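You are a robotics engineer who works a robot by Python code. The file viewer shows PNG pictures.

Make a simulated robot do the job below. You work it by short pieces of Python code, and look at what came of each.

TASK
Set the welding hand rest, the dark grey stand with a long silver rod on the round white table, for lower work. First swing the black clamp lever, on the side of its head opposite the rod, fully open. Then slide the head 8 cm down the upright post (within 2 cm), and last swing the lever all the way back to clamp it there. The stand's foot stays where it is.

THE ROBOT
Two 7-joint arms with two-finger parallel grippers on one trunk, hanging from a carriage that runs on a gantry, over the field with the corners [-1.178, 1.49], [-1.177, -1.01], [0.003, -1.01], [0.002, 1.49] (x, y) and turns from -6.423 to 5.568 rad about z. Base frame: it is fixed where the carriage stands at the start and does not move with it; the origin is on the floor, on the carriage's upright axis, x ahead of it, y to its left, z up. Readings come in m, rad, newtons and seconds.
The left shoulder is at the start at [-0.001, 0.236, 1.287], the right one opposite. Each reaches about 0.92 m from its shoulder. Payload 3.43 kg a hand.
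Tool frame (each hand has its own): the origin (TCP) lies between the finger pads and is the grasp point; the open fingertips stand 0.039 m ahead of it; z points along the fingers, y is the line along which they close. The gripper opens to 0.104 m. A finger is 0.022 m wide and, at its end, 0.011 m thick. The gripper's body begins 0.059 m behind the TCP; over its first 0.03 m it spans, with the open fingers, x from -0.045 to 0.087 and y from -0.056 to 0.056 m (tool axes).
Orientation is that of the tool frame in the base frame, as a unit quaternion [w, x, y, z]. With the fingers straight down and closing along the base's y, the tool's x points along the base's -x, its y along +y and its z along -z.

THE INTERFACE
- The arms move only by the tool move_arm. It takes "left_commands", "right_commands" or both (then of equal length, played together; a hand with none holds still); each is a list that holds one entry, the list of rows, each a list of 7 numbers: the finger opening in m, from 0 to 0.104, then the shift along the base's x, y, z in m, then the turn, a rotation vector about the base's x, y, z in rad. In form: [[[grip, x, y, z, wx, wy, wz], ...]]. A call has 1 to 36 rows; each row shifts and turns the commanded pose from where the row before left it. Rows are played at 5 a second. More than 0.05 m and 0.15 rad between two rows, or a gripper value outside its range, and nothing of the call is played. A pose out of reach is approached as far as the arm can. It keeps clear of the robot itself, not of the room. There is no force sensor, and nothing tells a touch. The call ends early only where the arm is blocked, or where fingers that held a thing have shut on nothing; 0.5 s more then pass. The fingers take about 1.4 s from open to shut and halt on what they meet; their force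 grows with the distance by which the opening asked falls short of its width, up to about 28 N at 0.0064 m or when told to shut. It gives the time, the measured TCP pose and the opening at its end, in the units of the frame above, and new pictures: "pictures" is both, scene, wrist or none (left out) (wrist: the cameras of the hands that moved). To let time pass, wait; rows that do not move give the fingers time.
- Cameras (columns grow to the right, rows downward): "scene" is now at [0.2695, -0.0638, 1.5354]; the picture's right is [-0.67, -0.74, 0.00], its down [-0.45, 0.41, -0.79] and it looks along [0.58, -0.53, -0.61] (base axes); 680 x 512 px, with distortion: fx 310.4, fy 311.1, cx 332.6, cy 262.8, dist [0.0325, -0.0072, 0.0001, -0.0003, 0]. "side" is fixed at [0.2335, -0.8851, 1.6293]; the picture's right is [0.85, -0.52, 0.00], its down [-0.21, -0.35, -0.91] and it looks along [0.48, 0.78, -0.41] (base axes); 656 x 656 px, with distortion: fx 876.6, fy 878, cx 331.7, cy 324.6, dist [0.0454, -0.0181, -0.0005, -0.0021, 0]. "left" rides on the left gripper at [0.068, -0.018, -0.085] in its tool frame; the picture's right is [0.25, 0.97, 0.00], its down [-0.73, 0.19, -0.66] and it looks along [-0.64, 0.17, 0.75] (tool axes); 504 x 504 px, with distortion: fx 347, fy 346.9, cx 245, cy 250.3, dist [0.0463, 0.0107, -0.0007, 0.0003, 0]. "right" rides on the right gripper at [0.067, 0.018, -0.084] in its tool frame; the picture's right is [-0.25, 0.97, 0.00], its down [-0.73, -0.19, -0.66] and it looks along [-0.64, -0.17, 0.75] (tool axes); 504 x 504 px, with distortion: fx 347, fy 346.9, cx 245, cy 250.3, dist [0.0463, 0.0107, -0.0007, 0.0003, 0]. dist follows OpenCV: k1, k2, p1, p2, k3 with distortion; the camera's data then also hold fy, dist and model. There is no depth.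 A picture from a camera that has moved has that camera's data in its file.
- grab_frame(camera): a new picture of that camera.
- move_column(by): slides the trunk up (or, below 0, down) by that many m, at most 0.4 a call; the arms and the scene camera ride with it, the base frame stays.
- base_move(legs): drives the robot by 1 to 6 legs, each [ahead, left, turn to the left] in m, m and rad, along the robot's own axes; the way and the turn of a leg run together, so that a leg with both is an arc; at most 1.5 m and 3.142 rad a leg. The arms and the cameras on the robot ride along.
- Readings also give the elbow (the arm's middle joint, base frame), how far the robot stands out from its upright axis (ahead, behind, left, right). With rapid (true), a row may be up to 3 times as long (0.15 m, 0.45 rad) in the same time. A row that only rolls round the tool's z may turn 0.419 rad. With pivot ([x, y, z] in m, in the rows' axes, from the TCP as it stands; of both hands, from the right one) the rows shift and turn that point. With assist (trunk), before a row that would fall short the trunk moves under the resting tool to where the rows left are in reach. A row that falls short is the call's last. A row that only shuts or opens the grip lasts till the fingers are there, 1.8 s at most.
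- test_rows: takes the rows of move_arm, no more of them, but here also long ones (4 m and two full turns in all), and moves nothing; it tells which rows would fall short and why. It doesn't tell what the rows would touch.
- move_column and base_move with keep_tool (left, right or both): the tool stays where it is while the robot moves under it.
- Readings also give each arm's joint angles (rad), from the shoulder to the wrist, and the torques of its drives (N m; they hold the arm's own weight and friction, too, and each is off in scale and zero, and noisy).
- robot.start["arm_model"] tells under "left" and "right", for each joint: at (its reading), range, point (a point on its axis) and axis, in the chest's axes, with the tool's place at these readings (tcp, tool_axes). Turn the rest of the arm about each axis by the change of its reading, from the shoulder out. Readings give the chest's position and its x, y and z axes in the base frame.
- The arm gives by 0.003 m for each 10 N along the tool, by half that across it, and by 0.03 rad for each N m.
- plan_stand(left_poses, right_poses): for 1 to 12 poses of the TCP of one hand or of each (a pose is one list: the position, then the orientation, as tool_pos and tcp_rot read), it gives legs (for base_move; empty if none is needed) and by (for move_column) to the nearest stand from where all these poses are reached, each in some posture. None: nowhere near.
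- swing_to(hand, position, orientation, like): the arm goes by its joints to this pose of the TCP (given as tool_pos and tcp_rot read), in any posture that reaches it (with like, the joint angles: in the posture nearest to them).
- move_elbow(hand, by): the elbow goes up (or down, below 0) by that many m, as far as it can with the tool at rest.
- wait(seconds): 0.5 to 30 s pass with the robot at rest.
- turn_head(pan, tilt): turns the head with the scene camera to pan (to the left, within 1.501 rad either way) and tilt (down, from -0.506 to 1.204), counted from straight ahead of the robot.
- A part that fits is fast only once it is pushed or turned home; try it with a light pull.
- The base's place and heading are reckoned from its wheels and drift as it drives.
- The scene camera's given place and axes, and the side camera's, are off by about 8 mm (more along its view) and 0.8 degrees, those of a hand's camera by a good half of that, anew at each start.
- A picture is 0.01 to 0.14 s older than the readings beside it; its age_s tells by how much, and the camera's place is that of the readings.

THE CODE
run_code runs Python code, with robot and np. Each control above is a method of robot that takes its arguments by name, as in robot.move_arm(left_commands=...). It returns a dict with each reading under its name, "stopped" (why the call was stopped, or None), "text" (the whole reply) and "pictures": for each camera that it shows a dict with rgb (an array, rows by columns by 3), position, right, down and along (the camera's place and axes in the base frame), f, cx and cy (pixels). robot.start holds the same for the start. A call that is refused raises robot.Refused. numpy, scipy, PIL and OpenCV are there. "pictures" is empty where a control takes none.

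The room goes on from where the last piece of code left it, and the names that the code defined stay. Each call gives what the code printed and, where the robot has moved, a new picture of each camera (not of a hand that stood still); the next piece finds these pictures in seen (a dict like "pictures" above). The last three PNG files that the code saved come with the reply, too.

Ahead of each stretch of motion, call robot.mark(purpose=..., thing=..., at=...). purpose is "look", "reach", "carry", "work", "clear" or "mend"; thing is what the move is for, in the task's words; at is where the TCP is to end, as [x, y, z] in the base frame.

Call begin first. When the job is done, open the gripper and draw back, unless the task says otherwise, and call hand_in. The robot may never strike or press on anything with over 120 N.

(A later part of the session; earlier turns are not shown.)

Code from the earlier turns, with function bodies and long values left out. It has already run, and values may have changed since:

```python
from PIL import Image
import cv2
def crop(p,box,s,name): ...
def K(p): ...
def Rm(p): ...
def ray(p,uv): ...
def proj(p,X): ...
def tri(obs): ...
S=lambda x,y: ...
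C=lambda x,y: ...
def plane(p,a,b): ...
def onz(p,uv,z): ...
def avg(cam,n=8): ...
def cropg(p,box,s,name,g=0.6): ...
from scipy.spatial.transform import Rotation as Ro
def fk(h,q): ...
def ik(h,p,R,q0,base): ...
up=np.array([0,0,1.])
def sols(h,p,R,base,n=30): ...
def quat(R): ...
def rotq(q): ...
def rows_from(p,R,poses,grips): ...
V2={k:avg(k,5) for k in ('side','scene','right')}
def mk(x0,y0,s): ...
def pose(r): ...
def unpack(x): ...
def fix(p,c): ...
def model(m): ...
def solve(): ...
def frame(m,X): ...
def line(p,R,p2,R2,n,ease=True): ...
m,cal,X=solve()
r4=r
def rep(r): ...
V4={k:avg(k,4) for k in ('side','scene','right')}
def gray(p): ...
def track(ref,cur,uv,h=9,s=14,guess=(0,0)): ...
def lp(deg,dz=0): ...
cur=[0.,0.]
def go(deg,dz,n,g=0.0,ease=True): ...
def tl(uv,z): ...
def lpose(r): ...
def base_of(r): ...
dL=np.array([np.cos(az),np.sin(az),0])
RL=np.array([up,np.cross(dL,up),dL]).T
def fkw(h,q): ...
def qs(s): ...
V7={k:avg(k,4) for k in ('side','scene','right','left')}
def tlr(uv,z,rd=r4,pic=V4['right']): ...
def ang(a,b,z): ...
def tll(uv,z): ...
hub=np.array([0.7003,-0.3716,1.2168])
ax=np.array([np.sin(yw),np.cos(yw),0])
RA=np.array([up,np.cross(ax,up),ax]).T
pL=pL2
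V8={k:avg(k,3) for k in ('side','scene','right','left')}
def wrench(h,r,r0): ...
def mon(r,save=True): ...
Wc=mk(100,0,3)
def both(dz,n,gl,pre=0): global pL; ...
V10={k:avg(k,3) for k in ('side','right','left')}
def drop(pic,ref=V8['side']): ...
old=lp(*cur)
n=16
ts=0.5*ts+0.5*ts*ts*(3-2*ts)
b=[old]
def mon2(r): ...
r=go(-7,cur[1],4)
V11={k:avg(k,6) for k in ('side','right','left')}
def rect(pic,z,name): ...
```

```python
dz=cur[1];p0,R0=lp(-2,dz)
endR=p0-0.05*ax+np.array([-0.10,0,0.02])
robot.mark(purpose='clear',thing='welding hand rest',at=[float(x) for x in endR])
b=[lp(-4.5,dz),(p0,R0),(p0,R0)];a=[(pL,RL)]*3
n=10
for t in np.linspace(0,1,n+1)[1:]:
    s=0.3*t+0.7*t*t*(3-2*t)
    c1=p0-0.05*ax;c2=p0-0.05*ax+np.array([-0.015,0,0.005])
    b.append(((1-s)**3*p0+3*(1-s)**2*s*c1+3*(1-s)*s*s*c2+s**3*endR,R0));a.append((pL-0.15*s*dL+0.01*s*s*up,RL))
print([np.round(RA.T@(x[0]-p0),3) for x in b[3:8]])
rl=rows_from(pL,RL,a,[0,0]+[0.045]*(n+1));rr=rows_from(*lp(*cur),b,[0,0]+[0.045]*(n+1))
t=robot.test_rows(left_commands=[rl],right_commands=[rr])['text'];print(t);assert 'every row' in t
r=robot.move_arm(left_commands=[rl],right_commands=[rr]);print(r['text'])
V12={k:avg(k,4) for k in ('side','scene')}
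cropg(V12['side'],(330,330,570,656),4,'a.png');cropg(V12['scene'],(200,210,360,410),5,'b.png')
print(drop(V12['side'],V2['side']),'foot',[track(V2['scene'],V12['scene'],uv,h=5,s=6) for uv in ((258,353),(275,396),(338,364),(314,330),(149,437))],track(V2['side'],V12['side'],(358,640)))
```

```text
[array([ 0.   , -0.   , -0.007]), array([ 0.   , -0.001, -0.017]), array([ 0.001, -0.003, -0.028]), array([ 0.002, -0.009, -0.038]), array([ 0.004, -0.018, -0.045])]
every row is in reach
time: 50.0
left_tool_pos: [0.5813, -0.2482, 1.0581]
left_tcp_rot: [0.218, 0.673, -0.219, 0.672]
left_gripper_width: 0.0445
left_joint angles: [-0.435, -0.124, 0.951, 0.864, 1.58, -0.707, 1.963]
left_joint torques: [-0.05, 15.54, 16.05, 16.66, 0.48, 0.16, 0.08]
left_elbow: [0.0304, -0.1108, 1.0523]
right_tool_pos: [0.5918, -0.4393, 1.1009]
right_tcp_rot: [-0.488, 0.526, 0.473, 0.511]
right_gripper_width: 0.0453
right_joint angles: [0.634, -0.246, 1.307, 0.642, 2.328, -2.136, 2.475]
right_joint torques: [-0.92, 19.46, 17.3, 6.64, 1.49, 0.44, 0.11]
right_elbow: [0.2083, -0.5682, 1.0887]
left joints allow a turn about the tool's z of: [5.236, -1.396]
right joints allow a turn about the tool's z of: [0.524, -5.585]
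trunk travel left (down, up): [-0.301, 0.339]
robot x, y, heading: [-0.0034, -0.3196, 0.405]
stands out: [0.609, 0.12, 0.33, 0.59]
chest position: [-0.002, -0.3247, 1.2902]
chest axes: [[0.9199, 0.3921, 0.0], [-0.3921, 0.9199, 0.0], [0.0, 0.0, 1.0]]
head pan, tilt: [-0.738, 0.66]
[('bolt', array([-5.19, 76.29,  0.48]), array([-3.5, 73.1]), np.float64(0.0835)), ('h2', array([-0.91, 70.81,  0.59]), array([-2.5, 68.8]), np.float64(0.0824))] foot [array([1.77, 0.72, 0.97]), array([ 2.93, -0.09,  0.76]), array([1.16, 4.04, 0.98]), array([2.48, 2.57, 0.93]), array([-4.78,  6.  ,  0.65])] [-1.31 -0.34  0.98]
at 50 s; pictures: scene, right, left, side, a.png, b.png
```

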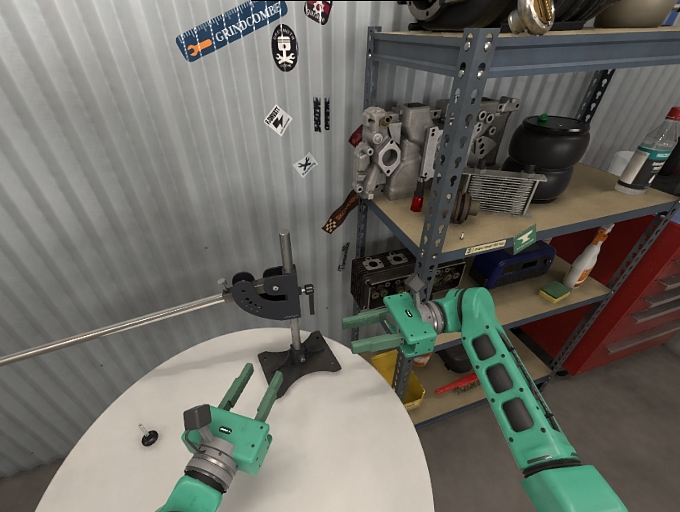

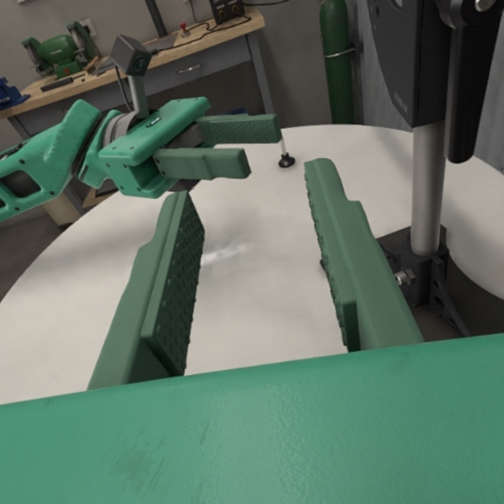

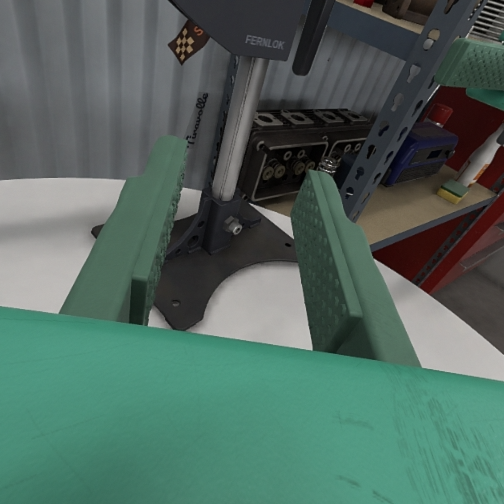

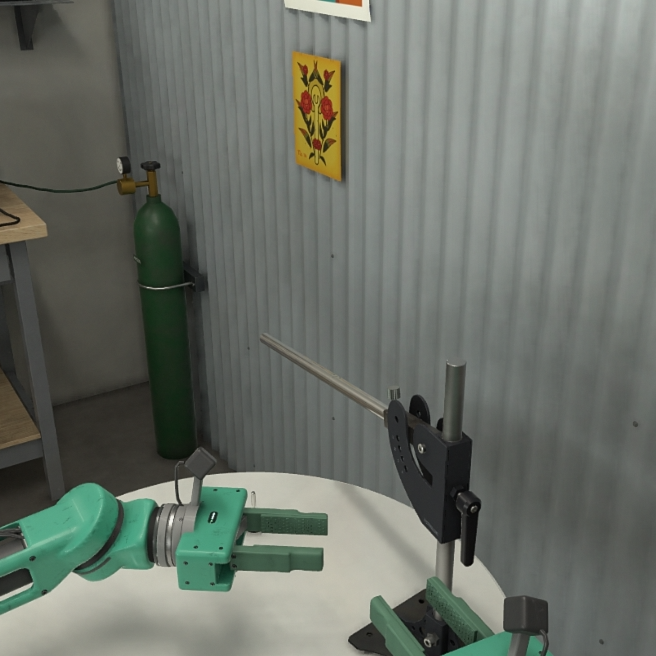

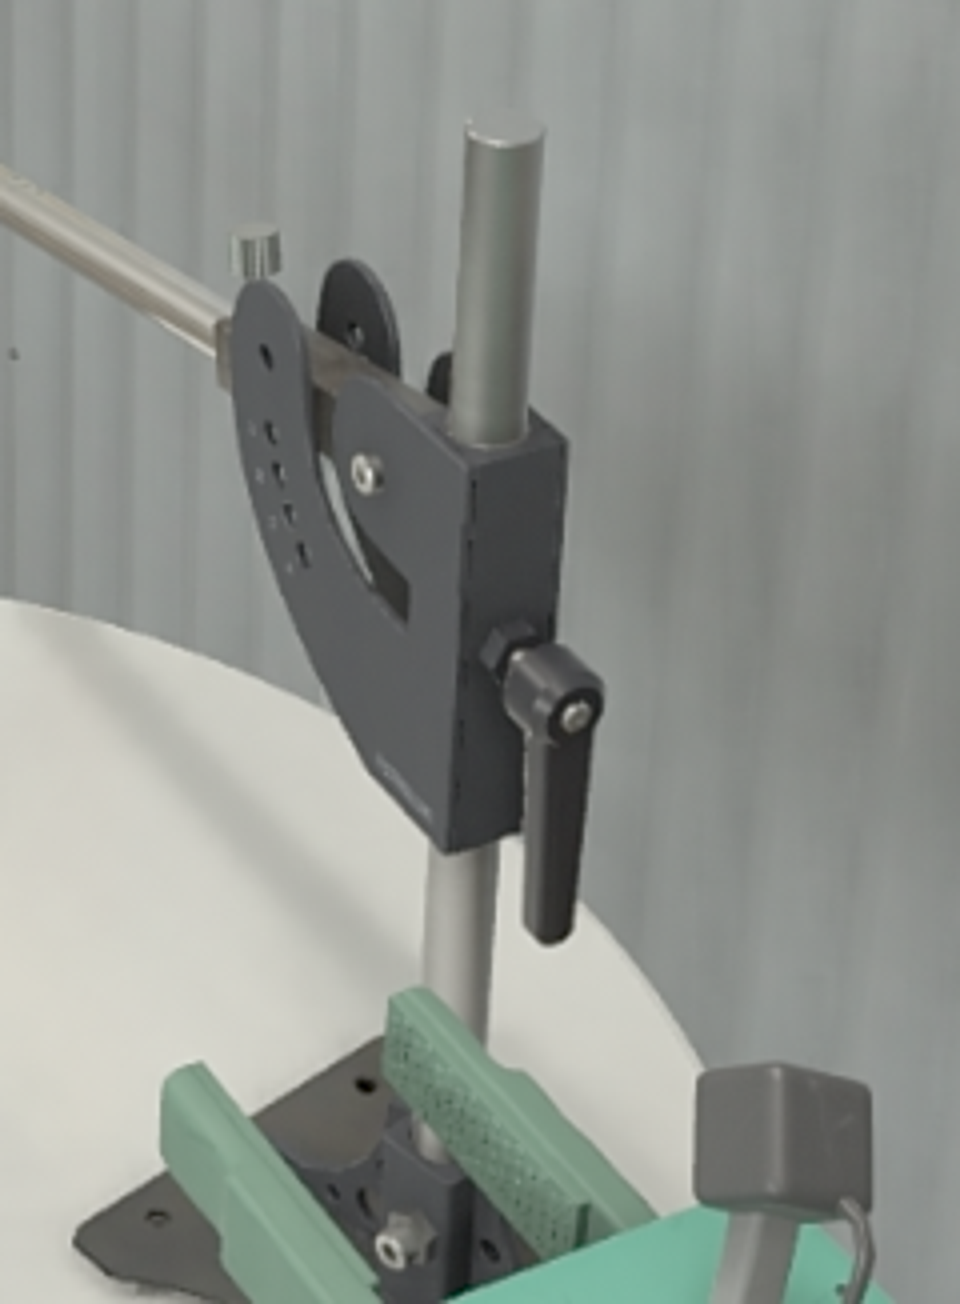

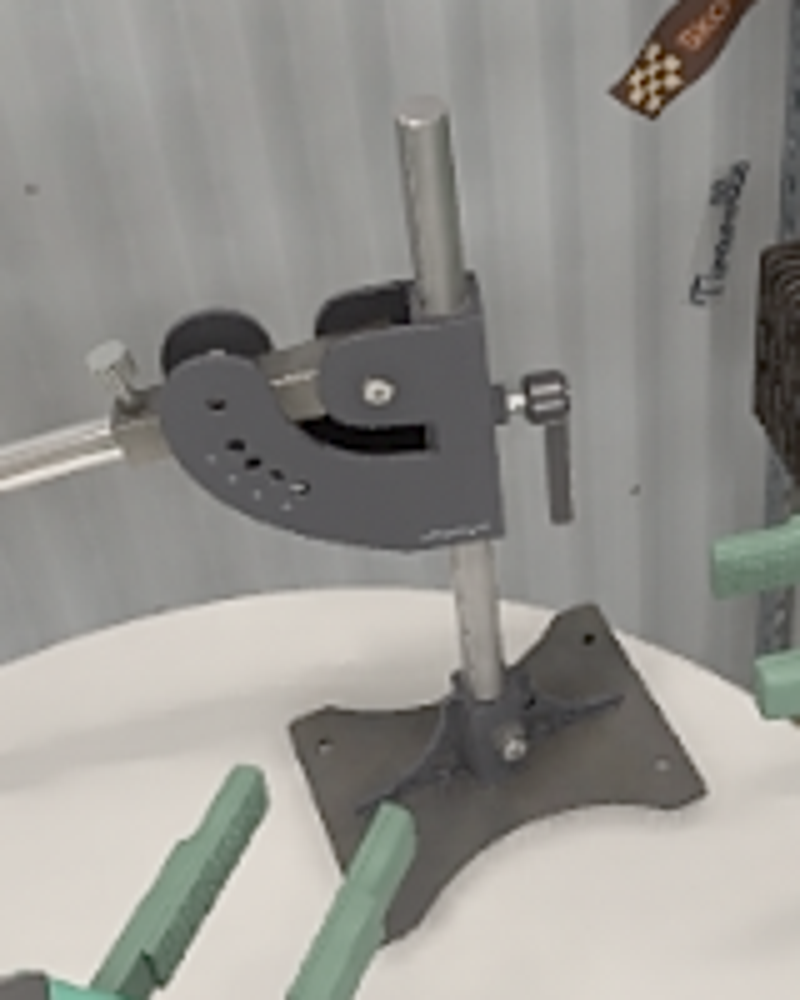

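Request:
hand_in()

```text
Handed in.
```

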